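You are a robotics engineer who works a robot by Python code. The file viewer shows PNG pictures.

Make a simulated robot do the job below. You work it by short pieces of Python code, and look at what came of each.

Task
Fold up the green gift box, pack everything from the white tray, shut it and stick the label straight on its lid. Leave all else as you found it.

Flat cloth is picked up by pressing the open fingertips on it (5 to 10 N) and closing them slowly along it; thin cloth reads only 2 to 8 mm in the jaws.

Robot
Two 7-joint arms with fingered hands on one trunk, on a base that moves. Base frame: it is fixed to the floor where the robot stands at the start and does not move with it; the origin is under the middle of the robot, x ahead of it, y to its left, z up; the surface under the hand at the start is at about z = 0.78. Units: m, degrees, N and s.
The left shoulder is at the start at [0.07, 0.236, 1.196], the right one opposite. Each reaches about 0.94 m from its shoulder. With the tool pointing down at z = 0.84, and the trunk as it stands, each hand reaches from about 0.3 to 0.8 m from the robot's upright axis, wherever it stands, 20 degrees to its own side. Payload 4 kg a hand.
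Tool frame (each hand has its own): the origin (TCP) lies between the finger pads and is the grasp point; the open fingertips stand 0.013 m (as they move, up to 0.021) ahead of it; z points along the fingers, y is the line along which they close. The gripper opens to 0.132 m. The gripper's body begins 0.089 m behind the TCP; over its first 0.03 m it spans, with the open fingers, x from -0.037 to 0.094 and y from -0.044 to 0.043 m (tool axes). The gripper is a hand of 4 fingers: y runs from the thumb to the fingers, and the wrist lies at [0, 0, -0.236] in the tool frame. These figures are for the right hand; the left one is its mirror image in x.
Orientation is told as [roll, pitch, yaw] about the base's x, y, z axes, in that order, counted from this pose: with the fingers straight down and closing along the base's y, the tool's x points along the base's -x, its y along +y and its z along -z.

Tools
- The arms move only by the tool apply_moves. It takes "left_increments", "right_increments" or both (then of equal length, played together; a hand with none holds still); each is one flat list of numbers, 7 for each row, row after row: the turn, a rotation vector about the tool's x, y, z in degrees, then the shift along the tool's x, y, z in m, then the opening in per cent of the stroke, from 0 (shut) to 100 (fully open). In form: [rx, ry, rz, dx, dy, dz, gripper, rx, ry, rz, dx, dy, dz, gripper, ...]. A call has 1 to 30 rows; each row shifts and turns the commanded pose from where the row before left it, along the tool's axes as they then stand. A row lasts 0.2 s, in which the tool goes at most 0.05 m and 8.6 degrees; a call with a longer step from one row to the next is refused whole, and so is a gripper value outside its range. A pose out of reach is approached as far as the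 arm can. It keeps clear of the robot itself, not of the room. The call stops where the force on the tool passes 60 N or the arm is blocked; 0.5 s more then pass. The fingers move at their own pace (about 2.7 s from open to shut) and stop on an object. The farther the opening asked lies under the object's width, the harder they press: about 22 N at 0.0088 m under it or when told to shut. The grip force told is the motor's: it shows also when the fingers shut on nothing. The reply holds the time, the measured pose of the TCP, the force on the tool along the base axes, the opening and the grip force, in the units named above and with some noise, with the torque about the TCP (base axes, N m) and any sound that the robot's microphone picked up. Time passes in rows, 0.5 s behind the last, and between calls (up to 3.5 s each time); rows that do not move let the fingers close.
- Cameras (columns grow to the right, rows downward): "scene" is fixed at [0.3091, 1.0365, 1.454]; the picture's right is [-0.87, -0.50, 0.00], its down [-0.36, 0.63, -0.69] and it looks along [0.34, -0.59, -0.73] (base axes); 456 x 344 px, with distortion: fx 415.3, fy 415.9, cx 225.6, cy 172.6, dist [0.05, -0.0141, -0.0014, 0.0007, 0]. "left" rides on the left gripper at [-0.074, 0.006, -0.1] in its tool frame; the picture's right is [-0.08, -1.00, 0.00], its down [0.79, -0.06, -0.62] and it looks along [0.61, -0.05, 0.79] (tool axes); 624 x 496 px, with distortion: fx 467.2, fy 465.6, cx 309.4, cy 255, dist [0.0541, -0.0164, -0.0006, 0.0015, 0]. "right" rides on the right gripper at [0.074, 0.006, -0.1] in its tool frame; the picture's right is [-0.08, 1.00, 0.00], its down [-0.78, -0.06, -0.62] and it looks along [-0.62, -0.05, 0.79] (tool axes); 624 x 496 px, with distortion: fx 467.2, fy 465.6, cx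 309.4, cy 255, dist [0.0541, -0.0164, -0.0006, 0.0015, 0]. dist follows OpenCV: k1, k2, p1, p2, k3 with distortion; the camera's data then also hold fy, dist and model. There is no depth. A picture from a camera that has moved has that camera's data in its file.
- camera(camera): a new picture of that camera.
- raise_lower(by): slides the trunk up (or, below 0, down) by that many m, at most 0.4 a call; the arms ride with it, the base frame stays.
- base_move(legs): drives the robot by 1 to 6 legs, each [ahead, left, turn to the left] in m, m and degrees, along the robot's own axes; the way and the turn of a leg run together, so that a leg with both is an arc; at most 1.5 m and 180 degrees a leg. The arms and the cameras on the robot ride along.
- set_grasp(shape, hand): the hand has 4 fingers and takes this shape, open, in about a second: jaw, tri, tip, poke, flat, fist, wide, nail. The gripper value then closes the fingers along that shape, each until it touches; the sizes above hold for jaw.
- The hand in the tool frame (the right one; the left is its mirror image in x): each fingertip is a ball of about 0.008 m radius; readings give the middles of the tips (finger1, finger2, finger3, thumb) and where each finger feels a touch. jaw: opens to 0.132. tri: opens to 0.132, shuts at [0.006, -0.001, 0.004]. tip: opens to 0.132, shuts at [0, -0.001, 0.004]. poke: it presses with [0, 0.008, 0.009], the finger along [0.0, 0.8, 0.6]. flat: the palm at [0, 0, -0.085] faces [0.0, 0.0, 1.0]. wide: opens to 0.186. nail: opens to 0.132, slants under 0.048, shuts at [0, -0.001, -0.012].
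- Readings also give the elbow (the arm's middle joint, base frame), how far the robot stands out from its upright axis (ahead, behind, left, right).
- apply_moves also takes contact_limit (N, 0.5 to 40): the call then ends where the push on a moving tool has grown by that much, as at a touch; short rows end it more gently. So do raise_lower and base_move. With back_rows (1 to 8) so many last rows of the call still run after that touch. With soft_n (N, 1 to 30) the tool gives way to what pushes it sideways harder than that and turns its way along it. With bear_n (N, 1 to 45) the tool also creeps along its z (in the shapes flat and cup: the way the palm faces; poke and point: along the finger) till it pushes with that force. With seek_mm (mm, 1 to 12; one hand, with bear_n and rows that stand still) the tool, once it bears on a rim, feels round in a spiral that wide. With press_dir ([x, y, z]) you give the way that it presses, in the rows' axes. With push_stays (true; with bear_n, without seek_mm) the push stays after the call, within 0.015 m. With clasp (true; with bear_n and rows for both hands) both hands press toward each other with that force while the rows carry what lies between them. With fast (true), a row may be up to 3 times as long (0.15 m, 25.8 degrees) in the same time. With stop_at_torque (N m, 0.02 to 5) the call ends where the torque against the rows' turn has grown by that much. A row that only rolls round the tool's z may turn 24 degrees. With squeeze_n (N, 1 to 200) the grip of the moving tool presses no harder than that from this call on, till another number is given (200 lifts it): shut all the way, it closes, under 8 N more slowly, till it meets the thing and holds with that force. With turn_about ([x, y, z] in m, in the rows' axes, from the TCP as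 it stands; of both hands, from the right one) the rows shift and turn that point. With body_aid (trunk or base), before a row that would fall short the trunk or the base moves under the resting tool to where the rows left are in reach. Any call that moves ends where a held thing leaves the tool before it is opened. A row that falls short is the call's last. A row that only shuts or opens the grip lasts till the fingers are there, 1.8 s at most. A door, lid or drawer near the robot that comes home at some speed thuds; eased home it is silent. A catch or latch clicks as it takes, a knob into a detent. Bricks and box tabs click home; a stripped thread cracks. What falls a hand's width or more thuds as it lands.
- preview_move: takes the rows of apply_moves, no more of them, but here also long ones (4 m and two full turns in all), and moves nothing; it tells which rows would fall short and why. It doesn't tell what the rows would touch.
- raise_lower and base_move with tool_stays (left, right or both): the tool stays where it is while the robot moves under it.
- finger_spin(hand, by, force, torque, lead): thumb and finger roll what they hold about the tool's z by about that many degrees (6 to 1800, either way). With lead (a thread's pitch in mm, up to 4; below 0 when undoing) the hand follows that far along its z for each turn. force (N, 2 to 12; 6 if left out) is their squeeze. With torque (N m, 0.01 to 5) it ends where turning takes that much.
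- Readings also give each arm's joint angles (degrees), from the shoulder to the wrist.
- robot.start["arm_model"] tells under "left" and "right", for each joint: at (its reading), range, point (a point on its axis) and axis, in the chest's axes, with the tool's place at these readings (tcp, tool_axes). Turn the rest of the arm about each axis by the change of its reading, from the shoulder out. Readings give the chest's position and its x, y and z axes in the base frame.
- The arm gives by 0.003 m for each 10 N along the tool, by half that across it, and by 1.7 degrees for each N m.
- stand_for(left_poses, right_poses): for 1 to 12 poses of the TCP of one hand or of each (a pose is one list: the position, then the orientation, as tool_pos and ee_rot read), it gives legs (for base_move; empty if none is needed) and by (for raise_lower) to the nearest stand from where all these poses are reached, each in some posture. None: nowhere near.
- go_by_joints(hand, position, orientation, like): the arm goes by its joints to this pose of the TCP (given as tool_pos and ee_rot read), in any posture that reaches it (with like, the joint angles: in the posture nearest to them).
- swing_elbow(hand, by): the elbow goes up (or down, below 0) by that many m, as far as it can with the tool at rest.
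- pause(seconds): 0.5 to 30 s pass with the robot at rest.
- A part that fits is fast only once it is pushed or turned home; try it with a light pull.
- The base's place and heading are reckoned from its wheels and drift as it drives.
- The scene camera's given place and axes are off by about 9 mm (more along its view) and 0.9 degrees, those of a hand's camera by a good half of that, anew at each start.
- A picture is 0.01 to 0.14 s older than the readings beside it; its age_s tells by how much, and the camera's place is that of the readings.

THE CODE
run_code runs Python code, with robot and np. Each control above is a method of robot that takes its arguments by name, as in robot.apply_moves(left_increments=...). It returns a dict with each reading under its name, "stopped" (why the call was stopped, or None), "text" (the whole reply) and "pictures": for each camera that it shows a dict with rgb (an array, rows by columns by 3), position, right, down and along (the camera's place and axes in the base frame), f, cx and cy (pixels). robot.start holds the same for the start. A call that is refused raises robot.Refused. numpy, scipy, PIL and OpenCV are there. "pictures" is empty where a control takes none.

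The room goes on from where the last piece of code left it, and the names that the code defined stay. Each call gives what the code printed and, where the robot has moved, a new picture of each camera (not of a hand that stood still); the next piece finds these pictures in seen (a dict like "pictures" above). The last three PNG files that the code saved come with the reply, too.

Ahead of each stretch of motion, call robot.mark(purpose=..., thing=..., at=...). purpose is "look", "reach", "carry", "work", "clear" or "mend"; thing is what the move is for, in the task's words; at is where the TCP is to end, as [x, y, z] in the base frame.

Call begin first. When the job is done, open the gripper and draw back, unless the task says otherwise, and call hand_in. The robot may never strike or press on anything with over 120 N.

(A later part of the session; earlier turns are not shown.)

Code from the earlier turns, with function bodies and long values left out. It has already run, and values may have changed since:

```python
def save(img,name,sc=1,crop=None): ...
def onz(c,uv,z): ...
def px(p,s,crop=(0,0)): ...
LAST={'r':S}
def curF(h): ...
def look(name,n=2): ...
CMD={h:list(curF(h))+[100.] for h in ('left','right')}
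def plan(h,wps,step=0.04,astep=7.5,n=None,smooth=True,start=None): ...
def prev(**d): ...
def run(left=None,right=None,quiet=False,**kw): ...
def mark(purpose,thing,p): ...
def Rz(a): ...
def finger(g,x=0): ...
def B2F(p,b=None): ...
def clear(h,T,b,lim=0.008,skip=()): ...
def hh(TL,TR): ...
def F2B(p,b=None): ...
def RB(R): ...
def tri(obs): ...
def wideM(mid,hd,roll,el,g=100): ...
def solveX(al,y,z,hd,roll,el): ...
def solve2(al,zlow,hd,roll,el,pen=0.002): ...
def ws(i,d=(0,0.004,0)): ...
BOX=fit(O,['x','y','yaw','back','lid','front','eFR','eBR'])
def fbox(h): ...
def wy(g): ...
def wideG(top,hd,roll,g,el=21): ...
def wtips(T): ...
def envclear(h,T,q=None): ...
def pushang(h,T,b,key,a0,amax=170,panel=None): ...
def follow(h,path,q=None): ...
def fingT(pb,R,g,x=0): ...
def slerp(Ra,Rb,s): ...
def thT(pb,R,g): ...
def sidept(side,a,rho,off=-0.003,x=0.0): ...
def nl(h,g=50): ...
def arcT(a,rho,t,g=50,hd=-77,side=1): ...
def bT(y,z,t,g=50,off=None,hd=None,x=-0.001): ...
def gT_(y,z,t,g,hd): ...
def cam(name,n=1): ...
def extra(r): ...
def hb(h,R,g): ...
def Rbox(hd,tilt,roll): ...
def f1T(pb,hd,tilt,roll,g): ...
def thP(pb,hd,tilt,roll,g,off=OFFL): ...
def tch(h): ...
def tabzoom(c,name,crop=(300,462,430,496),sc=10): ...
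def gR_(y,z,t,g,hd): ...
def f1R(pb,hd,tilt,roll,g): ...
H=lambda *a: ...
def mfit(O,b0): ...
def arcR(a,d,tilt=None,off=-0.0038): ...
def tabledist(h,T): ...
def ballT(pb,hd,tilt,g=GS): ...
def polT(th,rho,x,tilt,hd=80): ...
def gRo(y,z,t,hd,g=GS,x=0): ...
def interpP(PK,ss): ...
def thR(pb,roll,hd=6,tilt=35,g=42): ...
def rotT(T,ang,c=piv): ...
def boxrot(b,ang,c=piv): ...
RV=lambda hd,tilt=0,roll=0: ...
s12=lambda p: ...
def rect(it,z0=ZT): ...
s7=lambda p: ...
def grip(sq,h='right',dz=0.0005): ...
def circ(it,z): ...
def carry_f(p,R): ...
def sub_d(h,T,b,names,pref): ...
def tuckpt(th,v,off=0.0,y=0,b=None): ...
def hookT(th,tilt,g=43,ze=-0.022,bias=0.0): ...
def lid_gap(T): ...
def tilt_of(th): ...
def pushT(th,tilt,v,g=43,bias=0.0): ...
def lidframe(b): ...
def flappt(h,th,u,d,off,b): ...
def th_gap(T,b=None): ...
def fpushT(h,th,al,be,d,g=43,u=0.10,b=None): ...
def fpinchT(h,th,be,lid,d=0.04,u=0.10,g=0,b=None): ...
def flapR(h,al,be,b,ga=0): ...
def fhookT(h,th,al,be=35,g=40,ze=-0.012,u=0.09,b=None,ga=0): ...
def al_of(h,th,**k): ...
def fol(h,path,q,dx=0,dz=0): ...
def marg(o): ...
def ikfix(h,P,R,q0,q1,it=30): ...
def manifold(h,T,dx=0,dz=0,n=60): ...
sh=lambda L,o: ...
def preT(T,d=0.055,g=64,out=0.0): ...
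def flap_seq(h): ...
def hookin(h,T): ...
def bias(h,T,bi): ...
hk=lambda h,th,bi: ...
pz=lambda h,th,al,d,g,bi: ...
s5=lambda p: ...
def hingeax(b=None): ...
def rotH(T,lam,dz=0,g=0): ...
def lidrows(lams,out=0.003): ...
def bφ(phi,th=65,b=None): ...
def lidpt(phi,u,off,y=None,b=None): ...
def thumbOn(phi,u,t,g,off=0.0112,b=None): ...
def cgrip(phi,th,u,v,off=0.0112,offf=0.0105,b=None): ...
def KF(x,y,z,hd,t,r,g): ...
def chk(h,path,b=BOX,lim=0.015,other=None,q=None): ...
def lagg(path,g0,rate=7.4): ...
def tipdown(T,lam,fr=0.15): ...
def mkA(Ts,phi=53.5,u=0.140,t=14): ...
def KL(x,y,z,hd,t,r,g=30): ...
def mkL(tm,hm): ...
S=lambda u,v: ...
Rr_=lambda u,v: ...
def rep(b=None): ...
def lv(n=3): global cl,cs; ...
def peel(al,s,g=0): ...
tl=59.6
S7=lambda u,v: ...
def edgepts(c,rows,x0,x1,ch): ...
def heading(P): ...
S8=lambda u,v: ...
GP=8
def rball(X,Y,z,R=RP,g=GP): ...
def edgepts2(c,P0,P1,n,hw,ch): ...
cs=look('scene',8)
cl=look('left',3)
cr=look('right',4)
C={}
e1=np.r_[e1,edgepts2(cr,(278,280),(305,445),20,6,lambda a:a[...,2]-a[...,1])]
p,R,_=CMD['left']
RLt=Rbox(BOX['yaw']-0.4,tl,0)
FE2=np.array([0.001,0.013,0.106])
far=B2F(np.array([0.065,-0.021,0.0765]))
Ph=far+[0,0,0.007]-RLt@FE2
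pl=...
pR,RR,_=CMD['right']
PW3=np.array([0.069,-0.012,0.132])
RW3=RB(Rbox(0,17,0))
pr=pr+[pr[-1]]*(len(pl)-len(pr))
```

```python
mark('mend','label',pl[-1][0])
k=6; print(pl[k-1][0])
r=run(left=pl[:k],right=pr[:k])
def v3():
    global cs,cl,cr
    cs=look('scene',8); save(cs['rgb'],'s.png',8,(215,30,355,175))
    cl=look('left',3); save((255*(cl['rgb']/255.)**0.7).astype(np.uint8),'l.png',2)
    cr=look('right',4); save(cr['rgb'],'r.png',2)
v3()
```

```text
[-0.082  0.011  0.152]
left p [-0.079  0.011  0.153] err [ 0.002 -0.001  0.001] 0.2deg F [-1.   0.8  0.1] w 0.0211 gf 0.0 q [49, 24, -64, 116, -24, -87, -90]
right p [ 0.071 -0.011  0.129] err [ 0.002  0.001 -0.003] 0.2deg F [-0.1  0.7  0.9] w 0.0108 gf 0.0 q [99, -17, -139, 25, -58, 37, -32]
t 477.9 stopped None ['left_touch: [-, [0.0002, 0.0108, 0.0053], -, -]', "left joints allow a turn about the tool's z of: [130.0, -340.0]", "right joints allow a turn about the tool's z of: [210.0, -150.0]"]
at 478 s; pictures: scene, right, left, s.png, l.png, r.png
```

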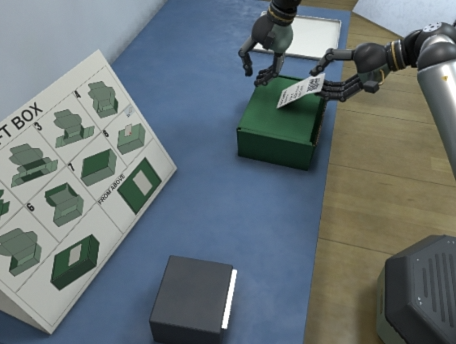

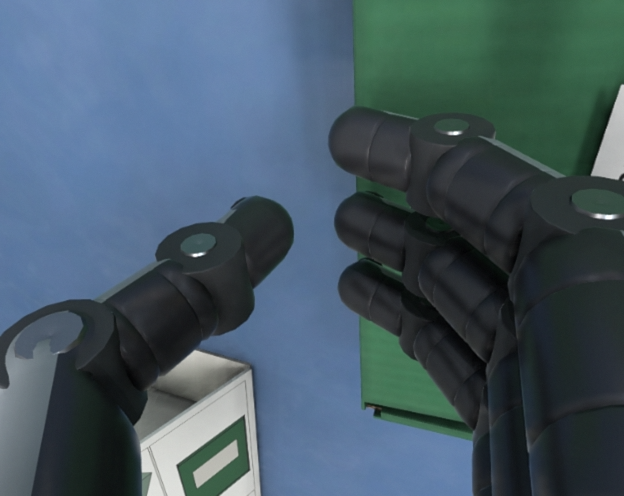

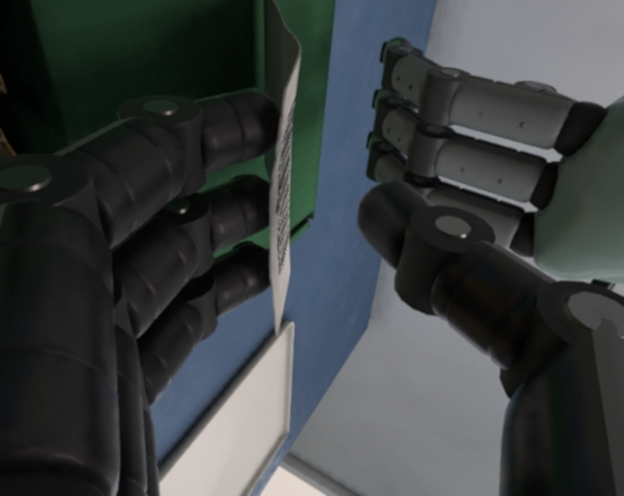

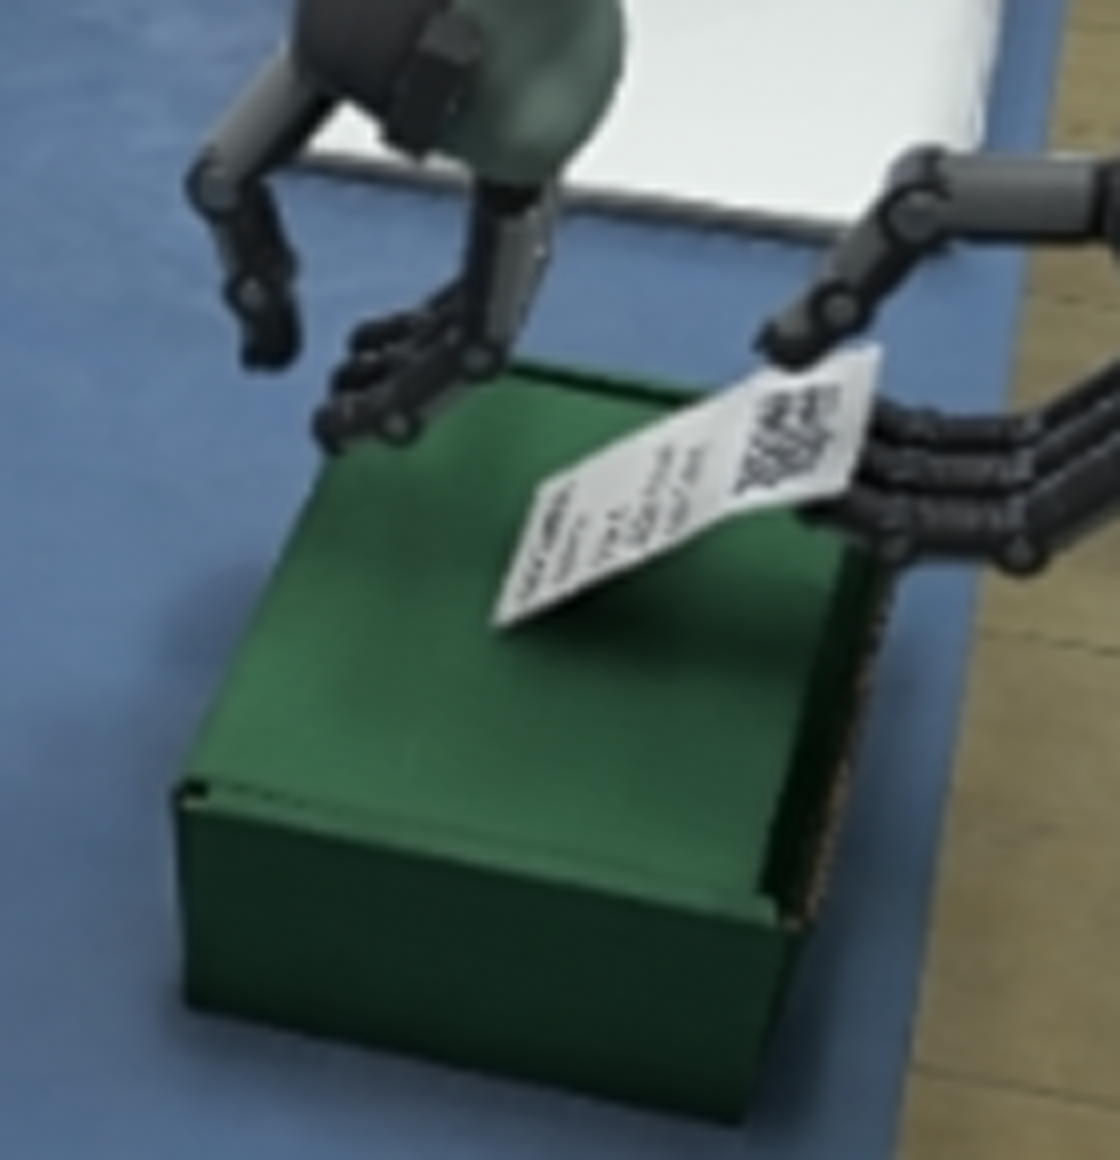

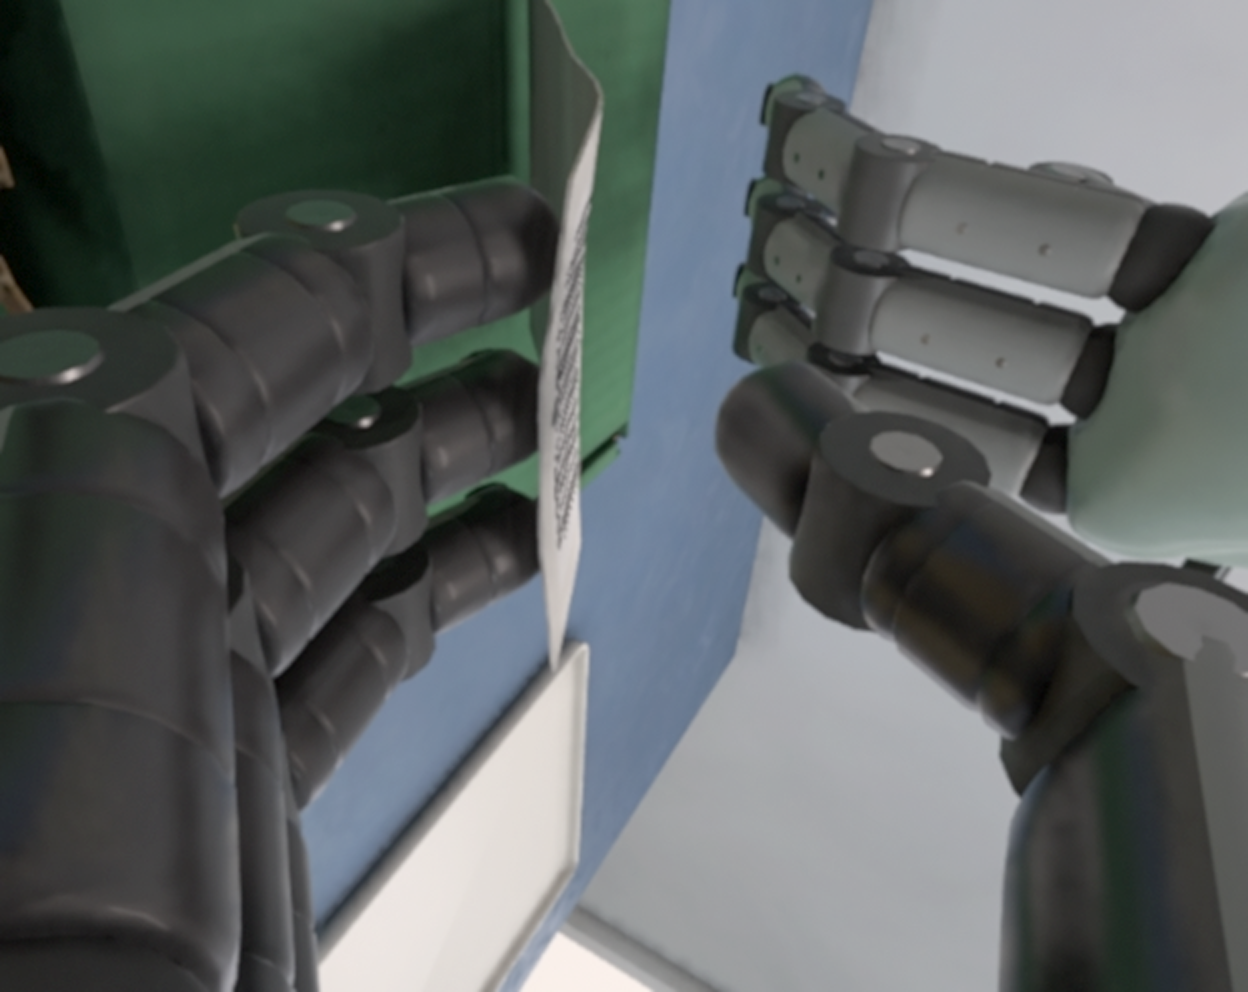

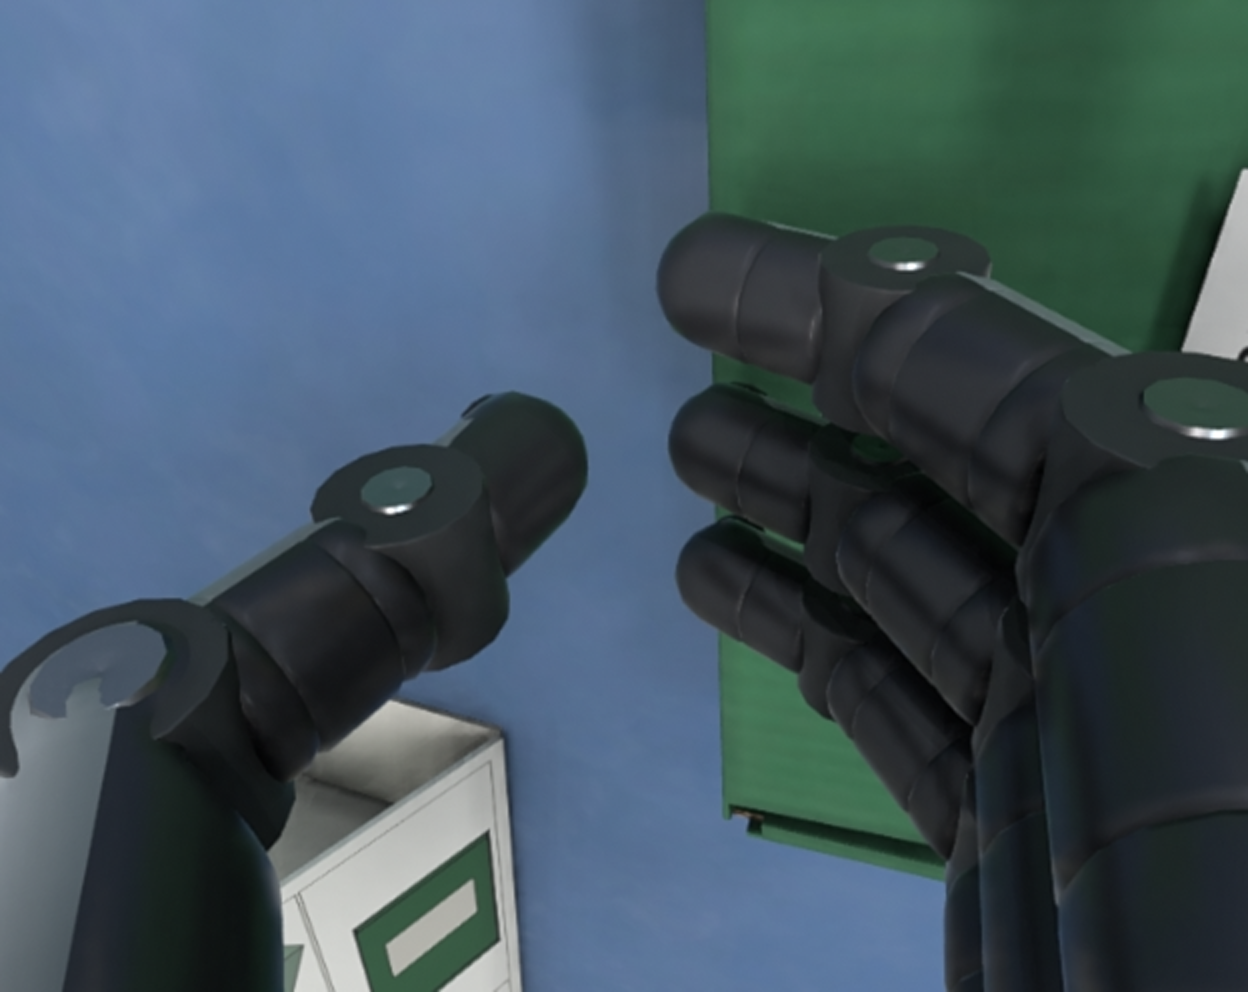

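```python
p,R=curF('left')
C={}
C['farR']=tri([(cs,S8(541,482)),(cr,px((1242,169),2))])
C['farR2']=tri([(cs,S8(541,482)),(cl,px((531,330),2))])
C['nearR']=tri([(cs,S8(883,345)),(cl,px((556,670),2))])
for k,(P,e) in C.items(): print(k,F2B(P).round(4),e,'tool',(R.T@(P-p)).round(4))
zf=C['farR'][0][2]
print('farL',F2B(onz(cs,S8(492,630)[None],zf)[0]).round(4))
e2=edgepts2(cr,(619,92),(593,172),16,4,lambda a:a[...,0]); print('label',heading(onz(cr,e2,zf)))
e1=edgepts2(cr,(353,5),(355,100),16,5,lambda a:a[...,2]-a[...,1]); e1=np.r_[e1,edgepts2(cr,(360,330),(362,400),16,5,lambda a:a[...,2]-a[...,1])]
print('hinge',heading(onz(cr,e1,0.0765)))
```

```text
farR [ 0.02  -0.055  0.081] [0.4, 4.4] tool [0.041 0.021 0.108]
farR2 [ 0.021 -0.053  0.082] [0.1, 0.3] tool [0.039 0.019 0.108]
nearR [-0.073 -0.046  0.152] [0.1, 0.3] tool [ 0.033  0.007 -0.009]
farL [0.019 0.025 0.081]
label (np.float64(-1.8039288857186693), np.float64(0.001454060768655763), np.float64(3.3793024495319645e-05))
hinge (np.float64(-1.6850069028442751), np.float64(0.07209940957417685), np.float64(8.468368222792376e-05))
at 478 s; pictures: none, as the robot has not moved
```

```python
CMD['left']=list(curF('left'))+[16]; CMD['right']=list(curF('right'))+[GP]
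p,R,_=CMD['left']; pb=F2B(p); print(pb)
YT=pb[1]-0.006
key=[(pb[0]+0.012,0.154),(pb[0]+0.027,0.154),(pb[0]+0.039,0.153),(pb[0]+0.0445,0.1495),(-0.0185,0.145),(-0.0222,0.140),(-0.026,0.133),(-0.029,0.125),(-0.0315,0.117),(-0.0328,0.111),(-0.033,0.108)]
ys=[pb[1]-0.002,pb[1]-0.004,pb[1]-0.0055]+[YT]*8
pl=[(B2F(np.array([x,y,z])),R,16) for (x,z),y in zip(key,ys)]
YL=-0.0205; RP=RB(Rbox(0,15,0))
def rball(X,Y,z,R=None,g=None):
    R=RP if R is None else R; g=GP if g is None else g
    return (B2F(np.array([X,Y,z]))-R@finger(g),R,g)
pr=[tuple(CMD['right'])]*6+plan('right',[rball(0.046,YL,0.100)],n=5)
print([hh(a,b) for a,b in zip(pl,pr)]); print(clear('left',pl[-1],BOX,0.012), hh(pl[-1],rball(0.044,YL,0.085)))
Q=chk('right',pr[6:]+[rball(0.044,YL,0.085)],BOX,0.004)
pv=prev(left=pl,right=pr)
if 'every row' in pv['text']:
    mark('mend','label',pl[-1][0])
    r=run(left=pl,right=pr); v3()
```

```text
[-0.062 -0.013  0.153]
['thtip-f3prox 54', 'thtip-f3prox 39', 'thtip-f3prox 28', 'thtip-f2prox 23', 'thtip-f2prox 24', 'thtip-f2prox 28', 'thtip-f2prox 26', 'thtip-f2prox 23', 'thtip-f2prox 21', 'thtip-f2prox 17', 'thtip-f2prox 11']
['front:f2mid 5i', 'lid:f1mid 5o', 'tuck:f1mid 7o'] thtip-f2prox 5
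0 [ 0.065 -0.009  0.125] g8 [99, -17, -141, 25, -57, 38, -31] e0 [] 
1 [ 0.058 -0.007  0.121] g8 [100, -16, -138, 28, -59, 35, -32] e0 [] 
2 [ 0.052 -0.005  0.117] g8 [100, -15, -134, 29, -60, 32, -33] e0 [] 
3 [ 0.046 -0.002  0.112] g8 [99, -14, -131, 31, -62, 29, -34] e0 [] 
4 [ 0.04  -0.     0.108] g8 [99, -14, -128, 32, -63, 27, -34] e0 [] 
5 [ 0.038 -0.     0.093] g8 [98, -13, -127, 32, -64, 24, -35] e0 ['lid:f1tip 2o'] 
11 rows: every row is in reach
left fingertips at the last pose, as now bent (base frame): [[0.551, 0.251, 0.873], [0.557, 0.229, 0.872], [0.562, 0.207, 0.872], [0.573, 0.233, 0.906]]
right fingertips at the last pose, as now bent (base frame): [[0.645, 0.224, 0.882], [0.639, 0.246, 0.881], [0.633, 0.268, 0.881], [0.664, 0.252, 0.891]]
left p [-0.051  0.004  0.108] err [-0.001  0.001 -0.   ] 0.0deg F [ 0.2  0.9 -0.5] w 0.0211 gf 0.1 q [58, 25, -78, 107, -18, -80, -84]
right p [0.041 0.001 0.106] err [ 0.001  0.001 -0.002] 0.5deg F [ 0.5 -0.1 -0.7] w 0.0108 gf 0.0 q [101, -12, -128, 38, -62, 26, -31]
t 481.2 stopped None ['left_touch: [-, [0.0005, 0.0126, 0.0049], -, -]', "left joints allow a turn about the tool's z of: [200.0, -250.0]", "right joints allow a turn about the tool's z of: [230.0, -160.0]"]
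at 481 s; pictures: scene, right, left, s.png, l.png, r.png
```

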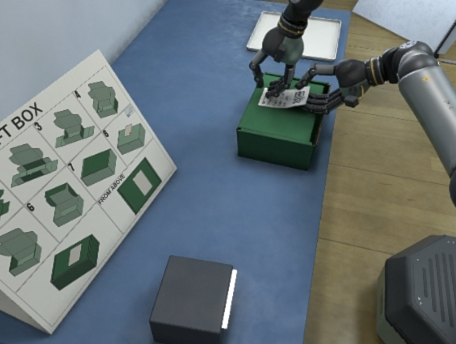

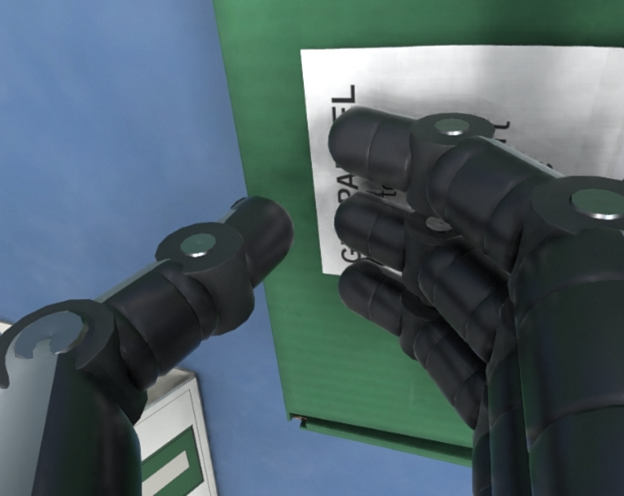

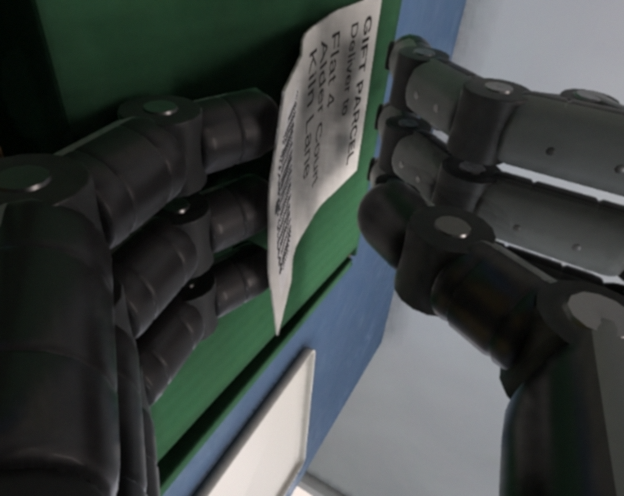

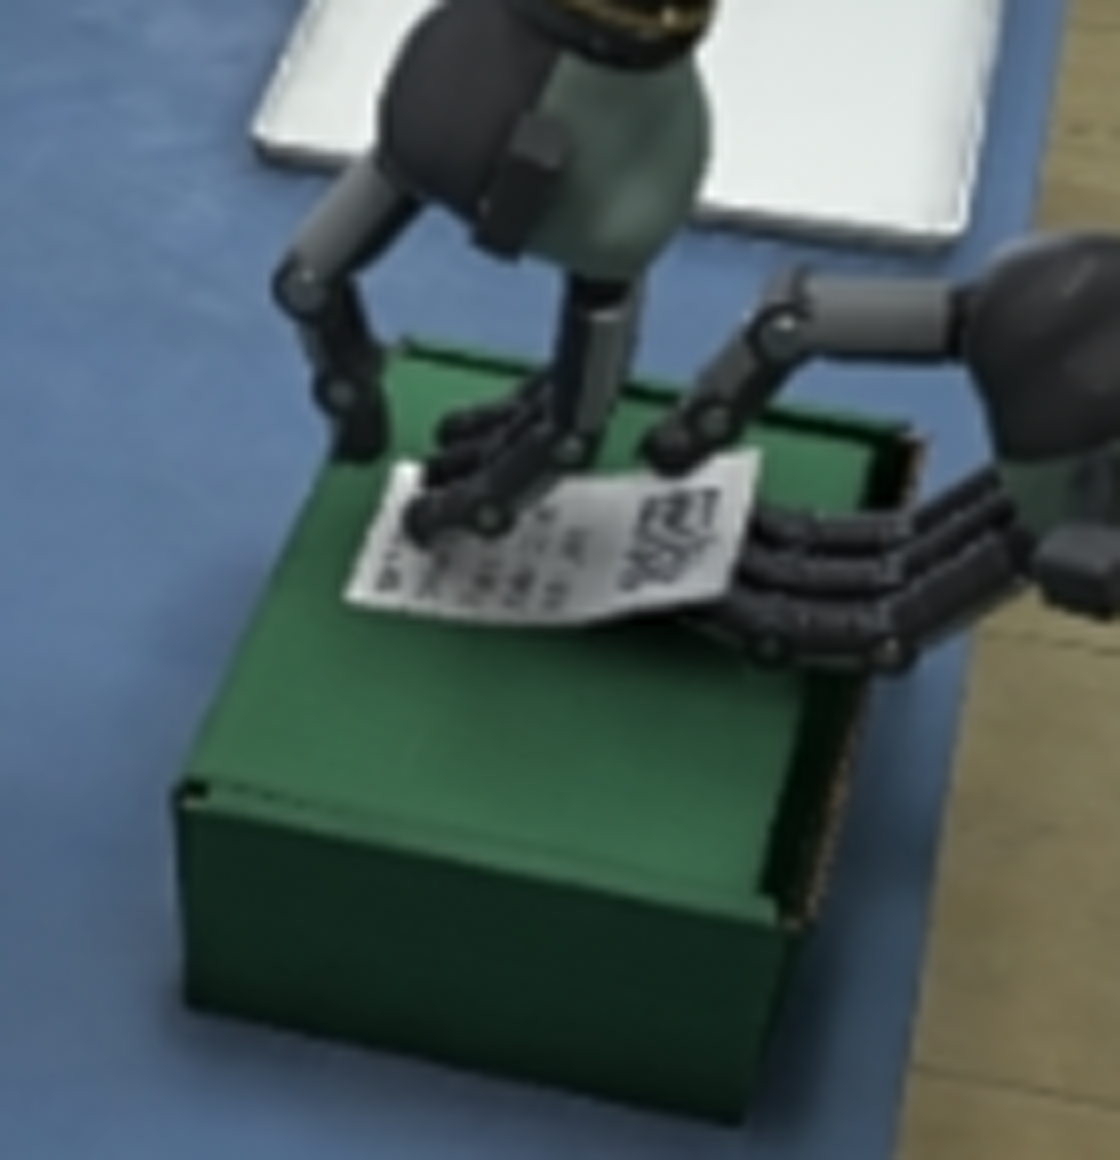

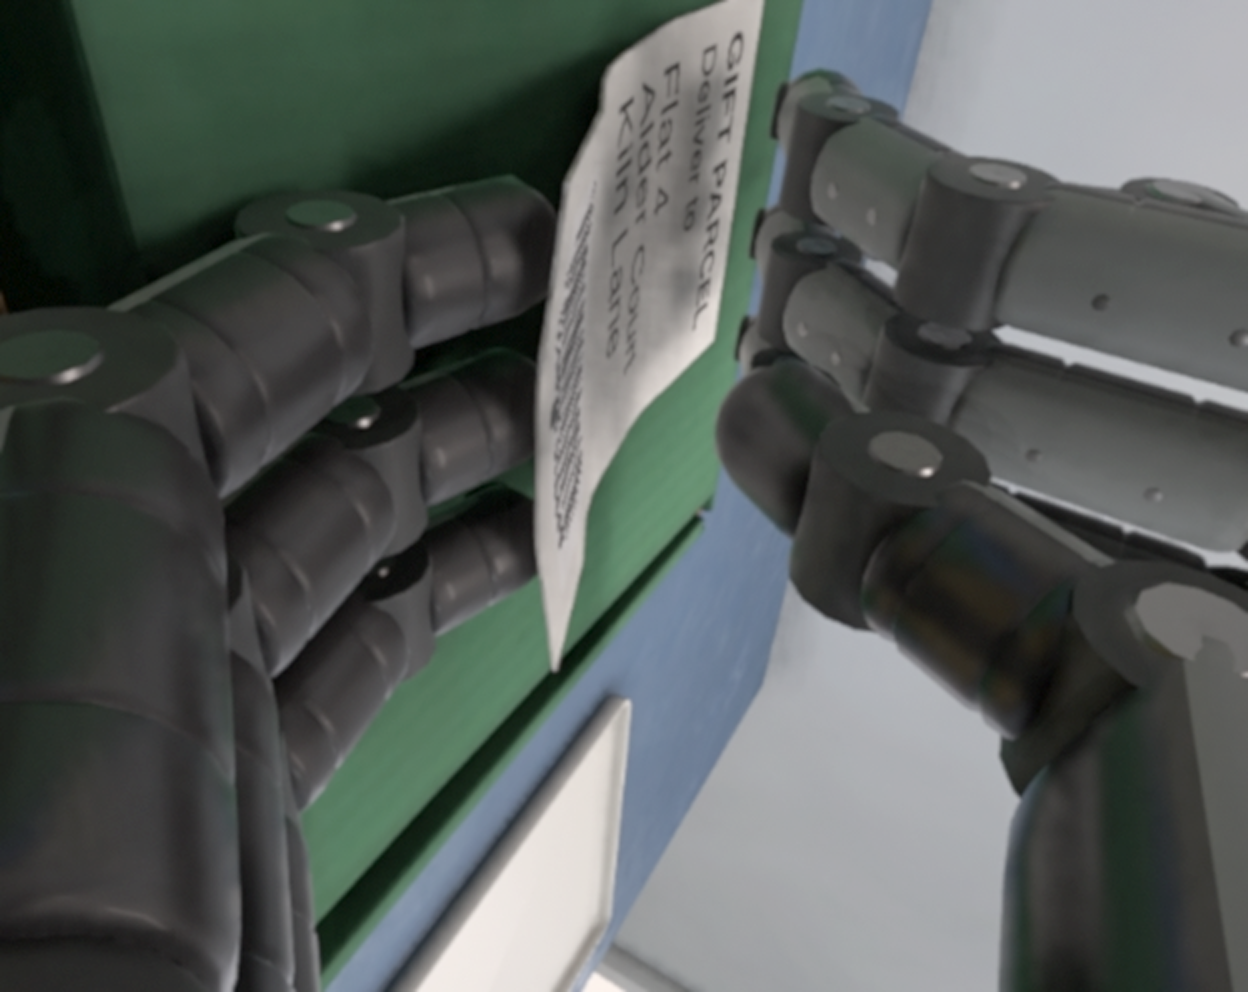

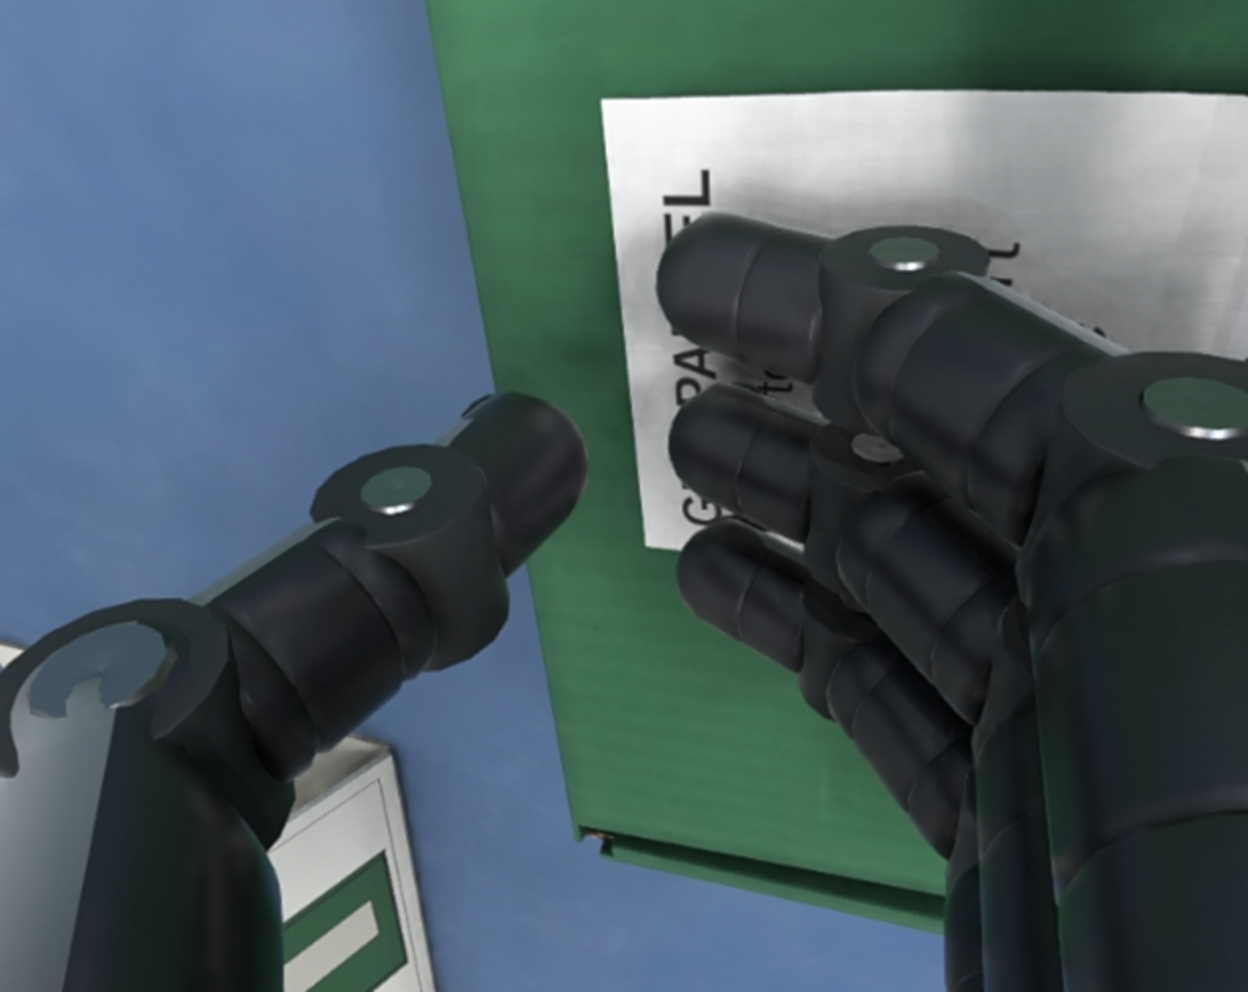

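```python
e1=edgepts2(cr,(214,5),(247,190),30,6,lambda a:a[...,2]-a[...,1]); e1=np.r_[e1,edgepts2(cr,(265,295),(287,410),20,6,lambda a:a[...,2]-a[...,1])]
print('hinge',heading(onz(cr,e1,0.0765)))
e2=edgepts2(cr,(301,54),(322,268),40,4,lambda a:a[...,0]); print('label',heading(onz(cr,e2,0.0775)))
print([F2B(v).round(4) for v in onz(cr,px([(601,99),(646,546)],2),0.0775)])
print(LAST['r']['left_fingertips'])
print([hh(tuple(CMD['left']),rball(x,YL,0.085)) for x in (0.044,0.046,0.048)])
```

```text
hinge (np.float64(-1.8232350752071758), np.float64(0.07138345525748982), np.float64(8.659123442016954e-05))
label (np.float64(-0.5566087581028203), np.float64(0.047435012835244865), np.float64(3.200944290223767e-05))
[array([ 0.066, -0.06 ,  0.077]), array([0.064, 0.016, 0.077])]
[[-0.0234, 0.0178, 0.0047], [0.0007, 0.0186, 0.0055], [0.0229, 0.0183, 0.0059], [0.0003, -0.0202, 0.0021]]
['thtip-f2prox 5', 'thtip-f2prox 7', 'thtip-f2prox 9']
at 481 s; pictures: none, as the robot has not moved
```

```python
p,R,_=CMD['left']; c0=B2F(np.array([0.047,-0.022,0.077]))
def yawL(a): Q_=Rz(a); return (c0+Q_@(p-c0),Q_@R,16)
pl=[yawL(-0.6),yawL(-1.2)]
CMD['right']=list(curF('right'))+[GP]
pr=[rball(0.0455,YL-0.001,z) for z in (0.097,0.095)]+[rball(0.044,YL-0.0015,z) for z in (0.092,0.089,0.0865,0.0845)]
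mark('work','label',pr[-1][0])
r=run(left=pl,right=pr,contact_limit=6)
print(tch('right'))
cr=look('right',4); save(cr['rgb'],'r.png',2)
```

```text
left p [-0.052  0.006  0.107] err [-0.001  0.    -0.001] 0.4deg F [-0.6 -0.3  0.5] w 0.0215 gf 0.1 q [57, 26, -78, 108, -19, -79, -84]
right p [ 0.037 -0.003  0.093] err [-0.001 -0.001  0.001] 0.3deg F [-0.2  0.1  0.3] w 0.0108 gf 0.1 q [100, -11, -128, 39, -61, 24, -31]
t 482.9 stopped None ['left_touch: [-, [-0.0009, 0.0129, 0.0041], -, -]', "left joints allow a turn about the tool's z of: [190.0, -240.0]", "right joints allow a turn about the tool's z of: [230.0, -160.0]"]
None
at 483 s; pictures: scene, right, r.png
```

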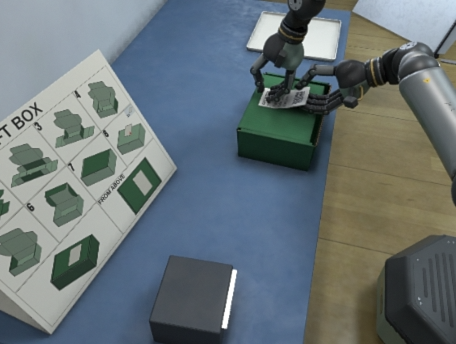

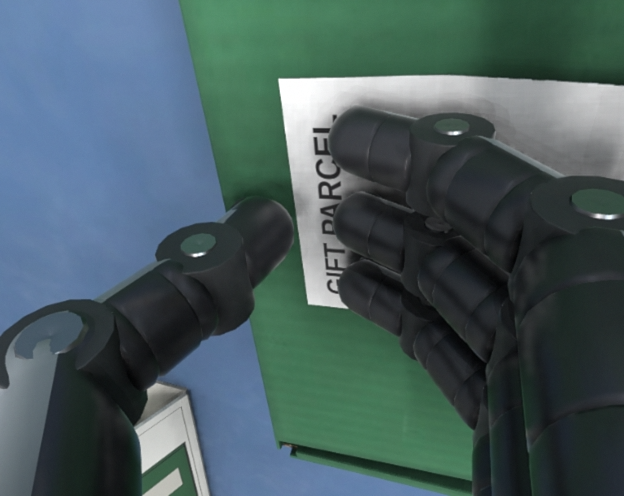

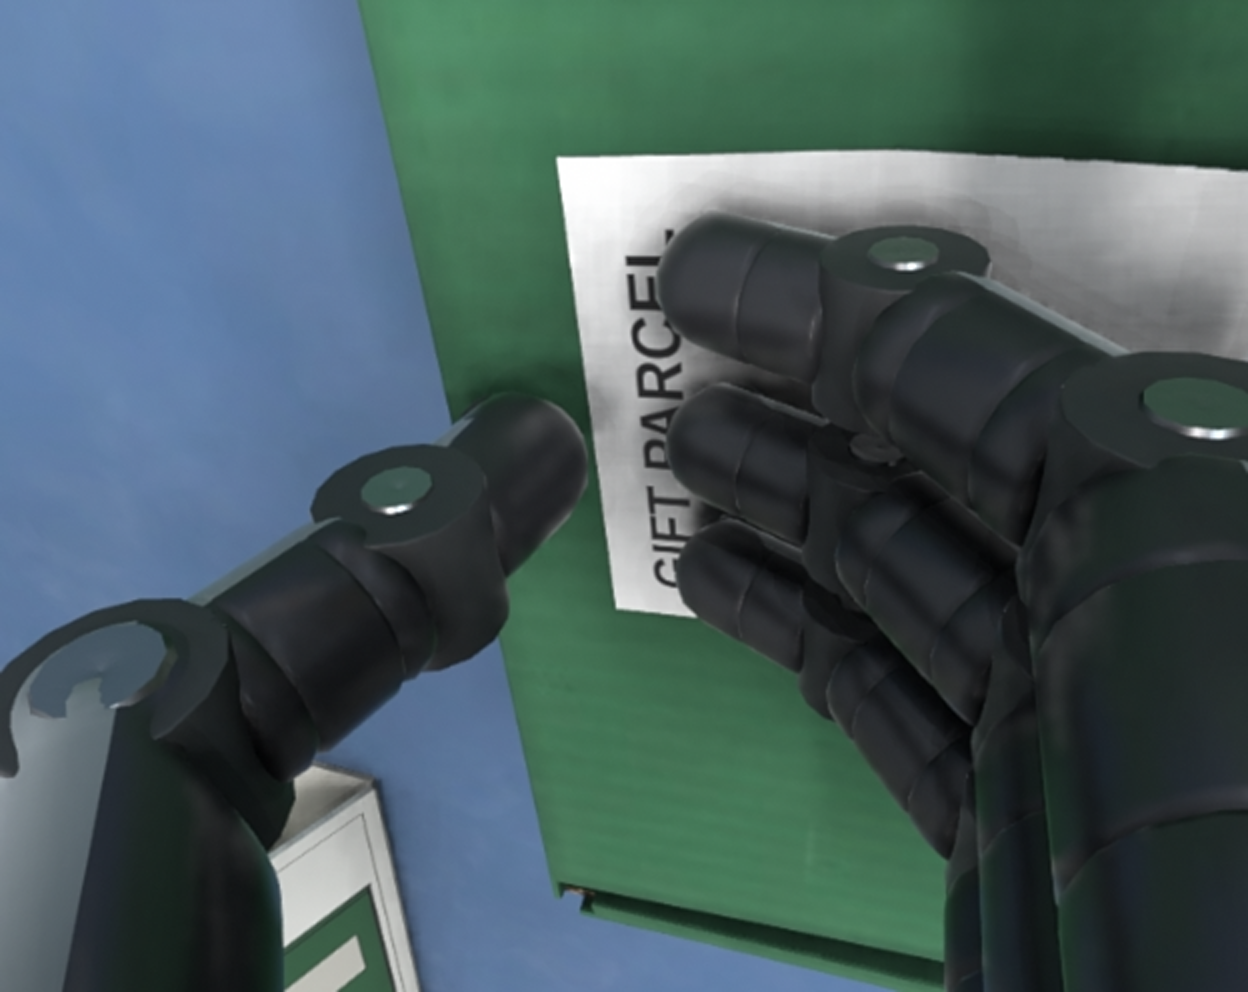

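```python
e1=edgepts2(cr,(181,5),(222,190),30,6,lambda a:a[...,2]-a[...,1]); e1=np.r_[e1,edgepts2(cr,(251,330),(277,440),20,6,lambda a:a[...,2]-a[...,1])]
hH=heading(onz(cr,e1,0.0765)); print('hinge',hH)
e2=edgepts2(cr,(279,83),(292,195),25,4,lambda a:a[...,0]); e2=np.r_[e2,edgepts2(cr,(301,255),(307,300),12,4,lambda a:a[...,0])]
hLb=heading(onz(cr,e2,0.077)); print('label',hLb)
if abs(hH[0]-hLb[0])<1.5:
    p,R,g=CMD['right']; dn=(R.T@np.array([0,0,-1.0])).tolist()
    mark('work','label',p+[0,0,-0.003])
    r=run(right=[(p,R,g)]*9,bear_n=15,press_dir=dn,push_stays=True)
    print(tch('right'), r['right_fingertips'])
    v3()
```

```text
hinge (np.float64(-2.079622859004097), np.float64(0.07131158342991417), np.float64(8.968144720379243e-05))
label (np.float64(-1.0281838081684502), np.float64(0.047804413236666565), np.float64(3.2755417673718556e-05))
left p [-0.053  0.006  0.108] err [-0.003  0.    -0.   ] 0.4deg F [-0.4  0.1 -0.5] w 0.0211 gf 0.0 q [57, 26, -78, 108, -19, -78, -84]
right p [ 0.037 -0.002  0.093] err [0. 0. 0.] 0.0deg F [-2.   0.4 16.3] w 0.0099 gf 0.0 q [100, -11, -128, 38, -61, 24, -31]
t 485.4 stopped None ['left_mean force: [0.82, 0.11, -0.12]', 'right_mean force: [-3.34, -1.06, 13.61]', 'right_touch: [[0.0227, 0.0107, 0.0145], [-0.0002, 0.011, 0.0146], [-0.0225, 0.011, 0.014], -]', "right joints allow a turn about the tool's z of: [230.0, -160.0]"]
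[[0.0485, -0.0452, 0.0762], [0.0483, -0.0223, 0.0761], [0.0483, 0.0, 0.0767], None] [[0.0225, 0.0126, 0.0054], [-0.0008, 0.0124, 0.0051], [-0.0236, 0.0135, 0.0049], [0.0001, -0.0141, 0.0033]]
at 485 s; pictures: scene, s.png, l.png, r.png
```

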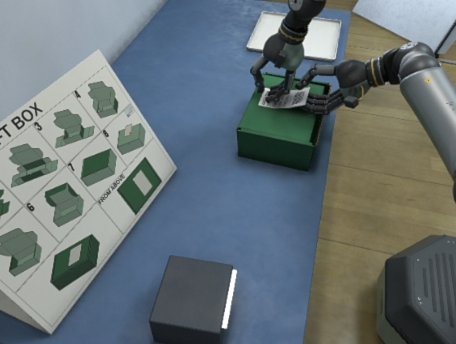

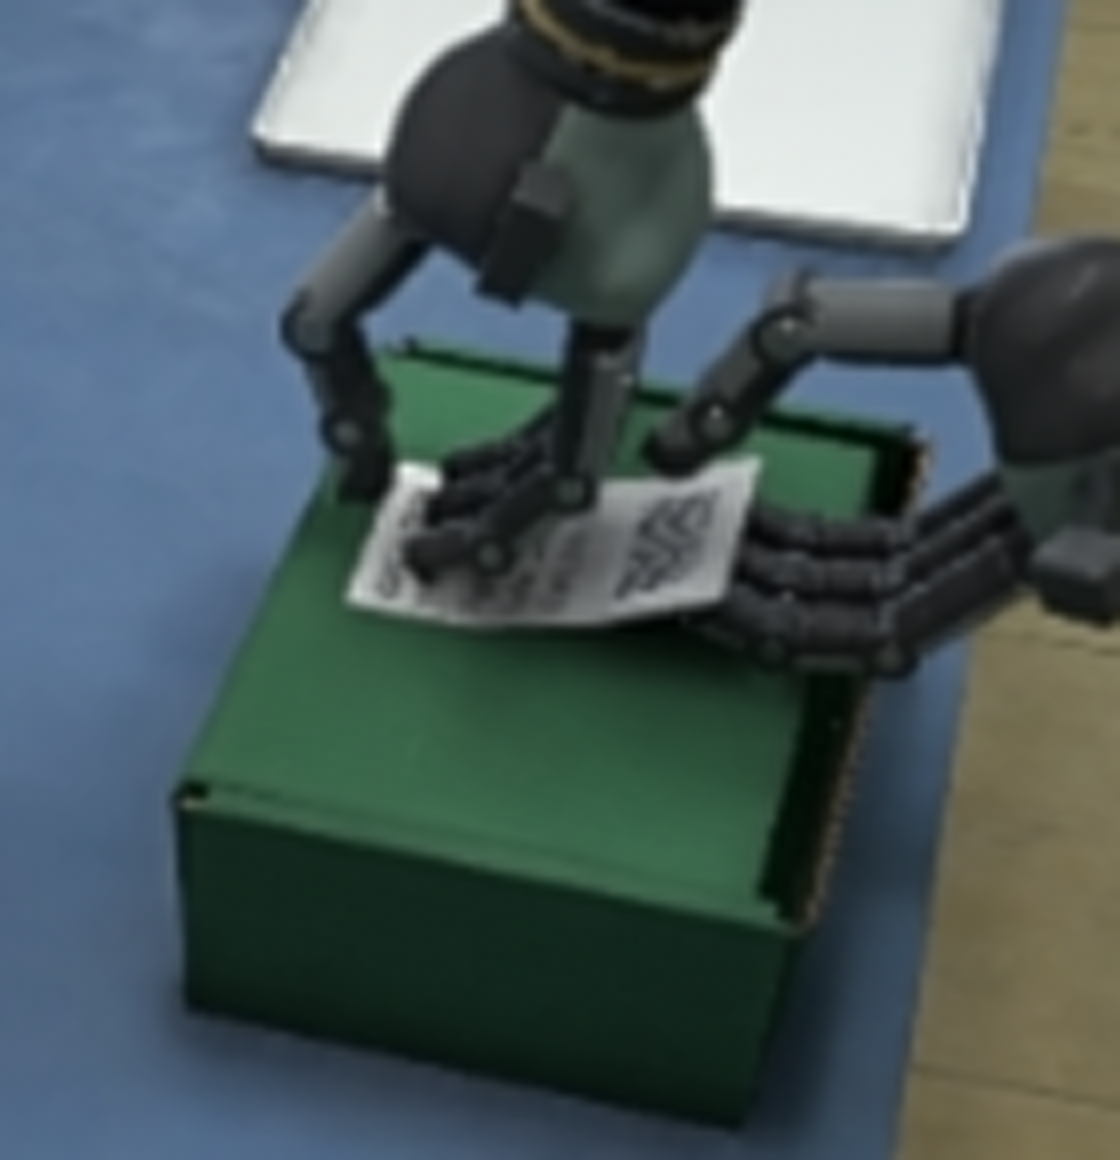

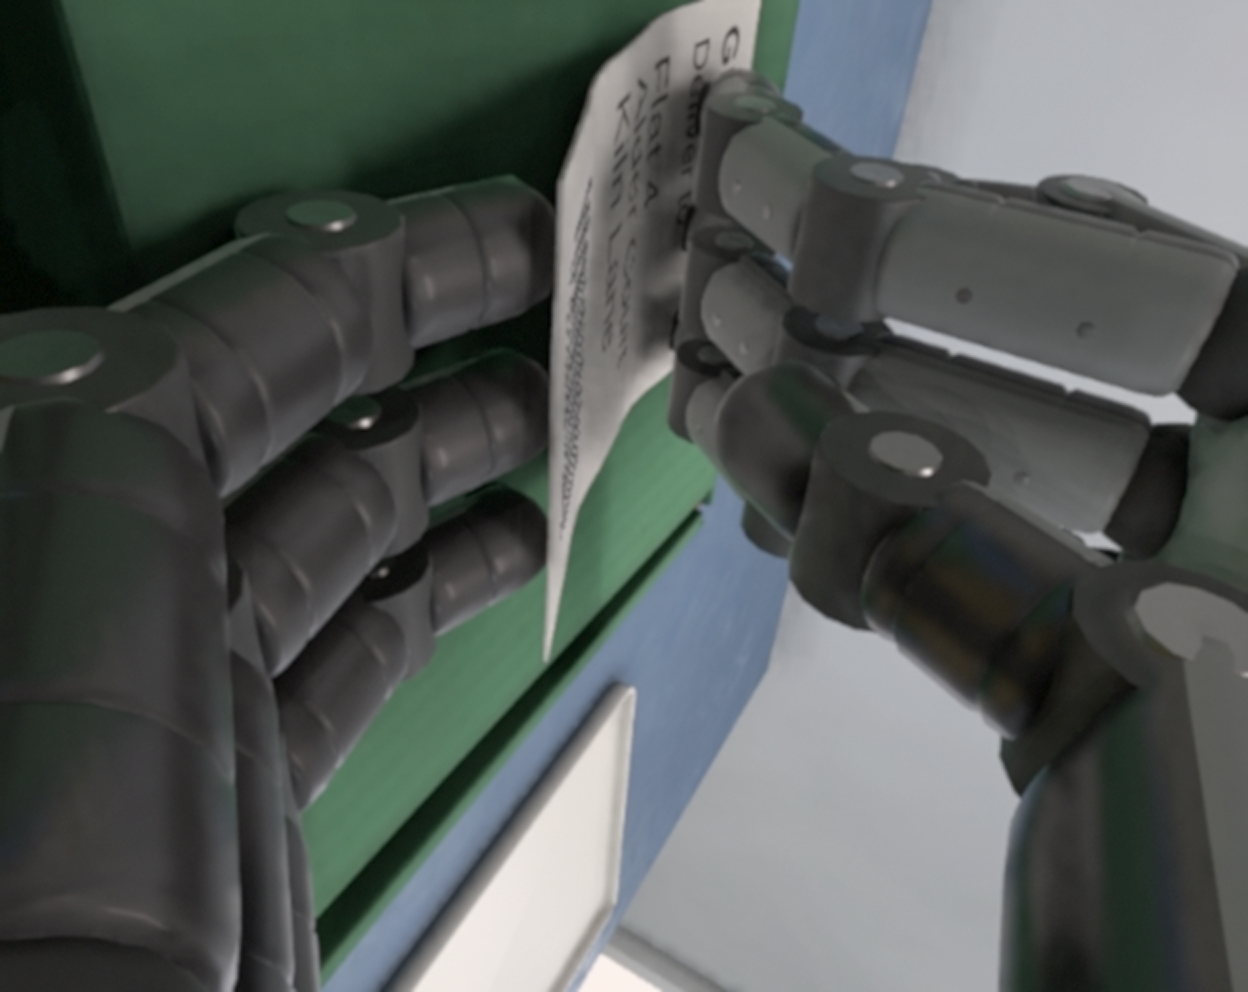

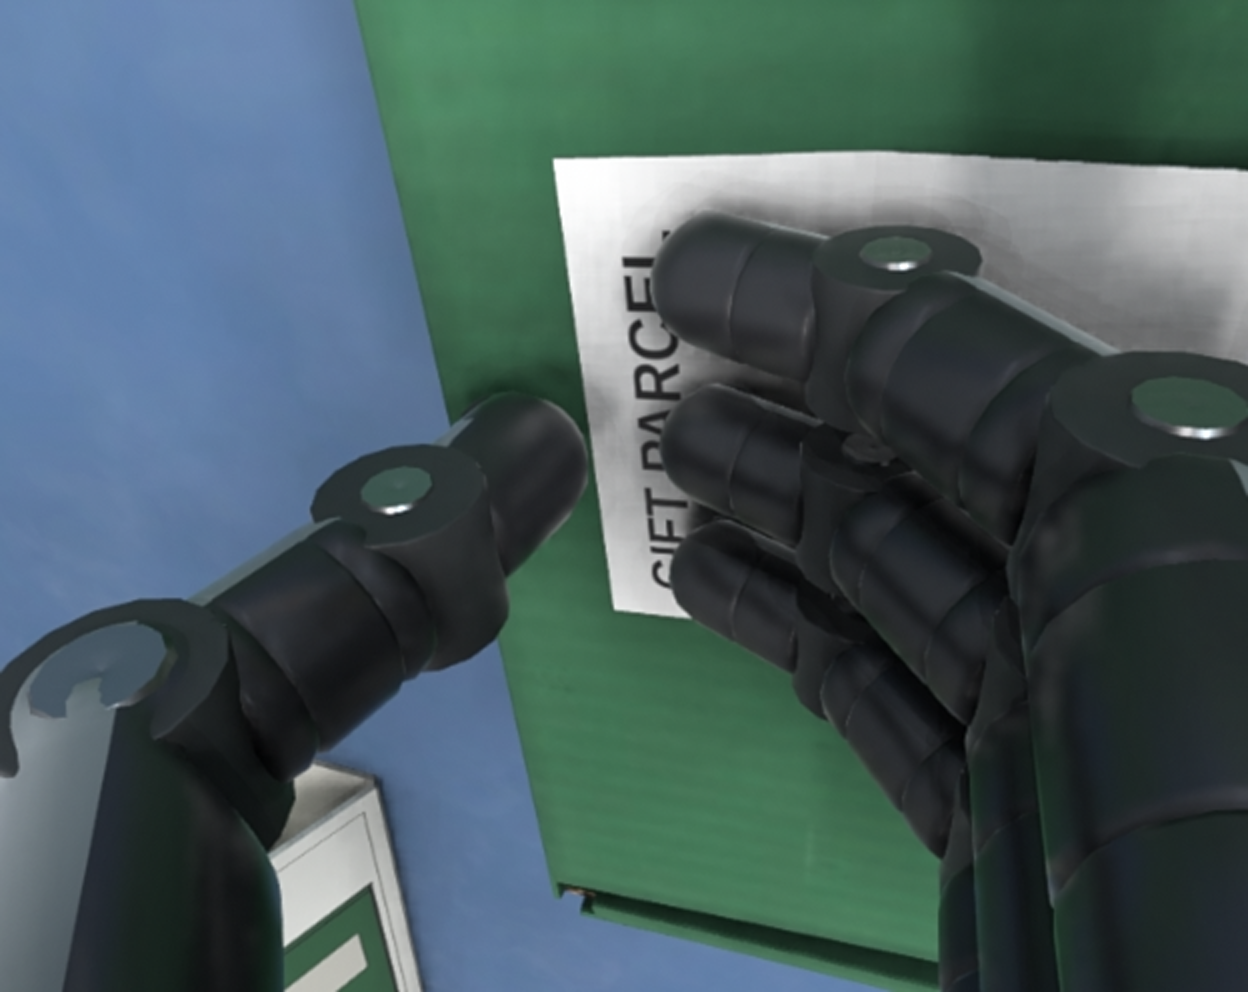

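```python
CMD['left']=list(curF('left'))+[16]
p,R,_=CMD['left']; xb=RB(np.eye(3))[:,0]
pl=[(p-d*xb+[0,0,dz],R,16) for d,dz in ((0.003,0),(0.007,0),(0.012,0),(0.018,0),(0.025,0.0005),(0.033,0.002))]
print([clear('left',T,BOX,0.005) for T in pl])
mark('clear','label',pl[-1][0])
r=run(left=pl,contact_limit=3)
v3()
```

```text
[['front:f2mid 5i'], ['front:f3mid 4i'], ['front:f3mid 4i'], ['front:f3mid 3i'], ['front:f2mid 3i'], []]
left p [-0.085  0.007  0.11 ] err [ 0.002  0.    -0.001] 0.0deg F [ 0.5 -0.6 -0.3] w 0.0211 gf 0.0 q [56, 27, -79, 113, -19, -83, -82]
right p [ 0.038 -0.001  0.093] err [0.    0.001 0.   ] 0.2deg F [ 0.8  1.5 15.8] w 0.0119 gf 0.1 q [100, -11, -128, 38, -61, 24, -31]
t 488.1 stopped None ['right_touch: [[0.0233, 0.0115, 0.0139], [0.0, 0.0117, 0.0146], [-0.0234, 0.0137, 0.0142], -]', "left joints allow a turn about the tool's z of: [200.0, -310.0]"]
at 488 s; pictures: scene, left, s.png, l.png, r.png
```

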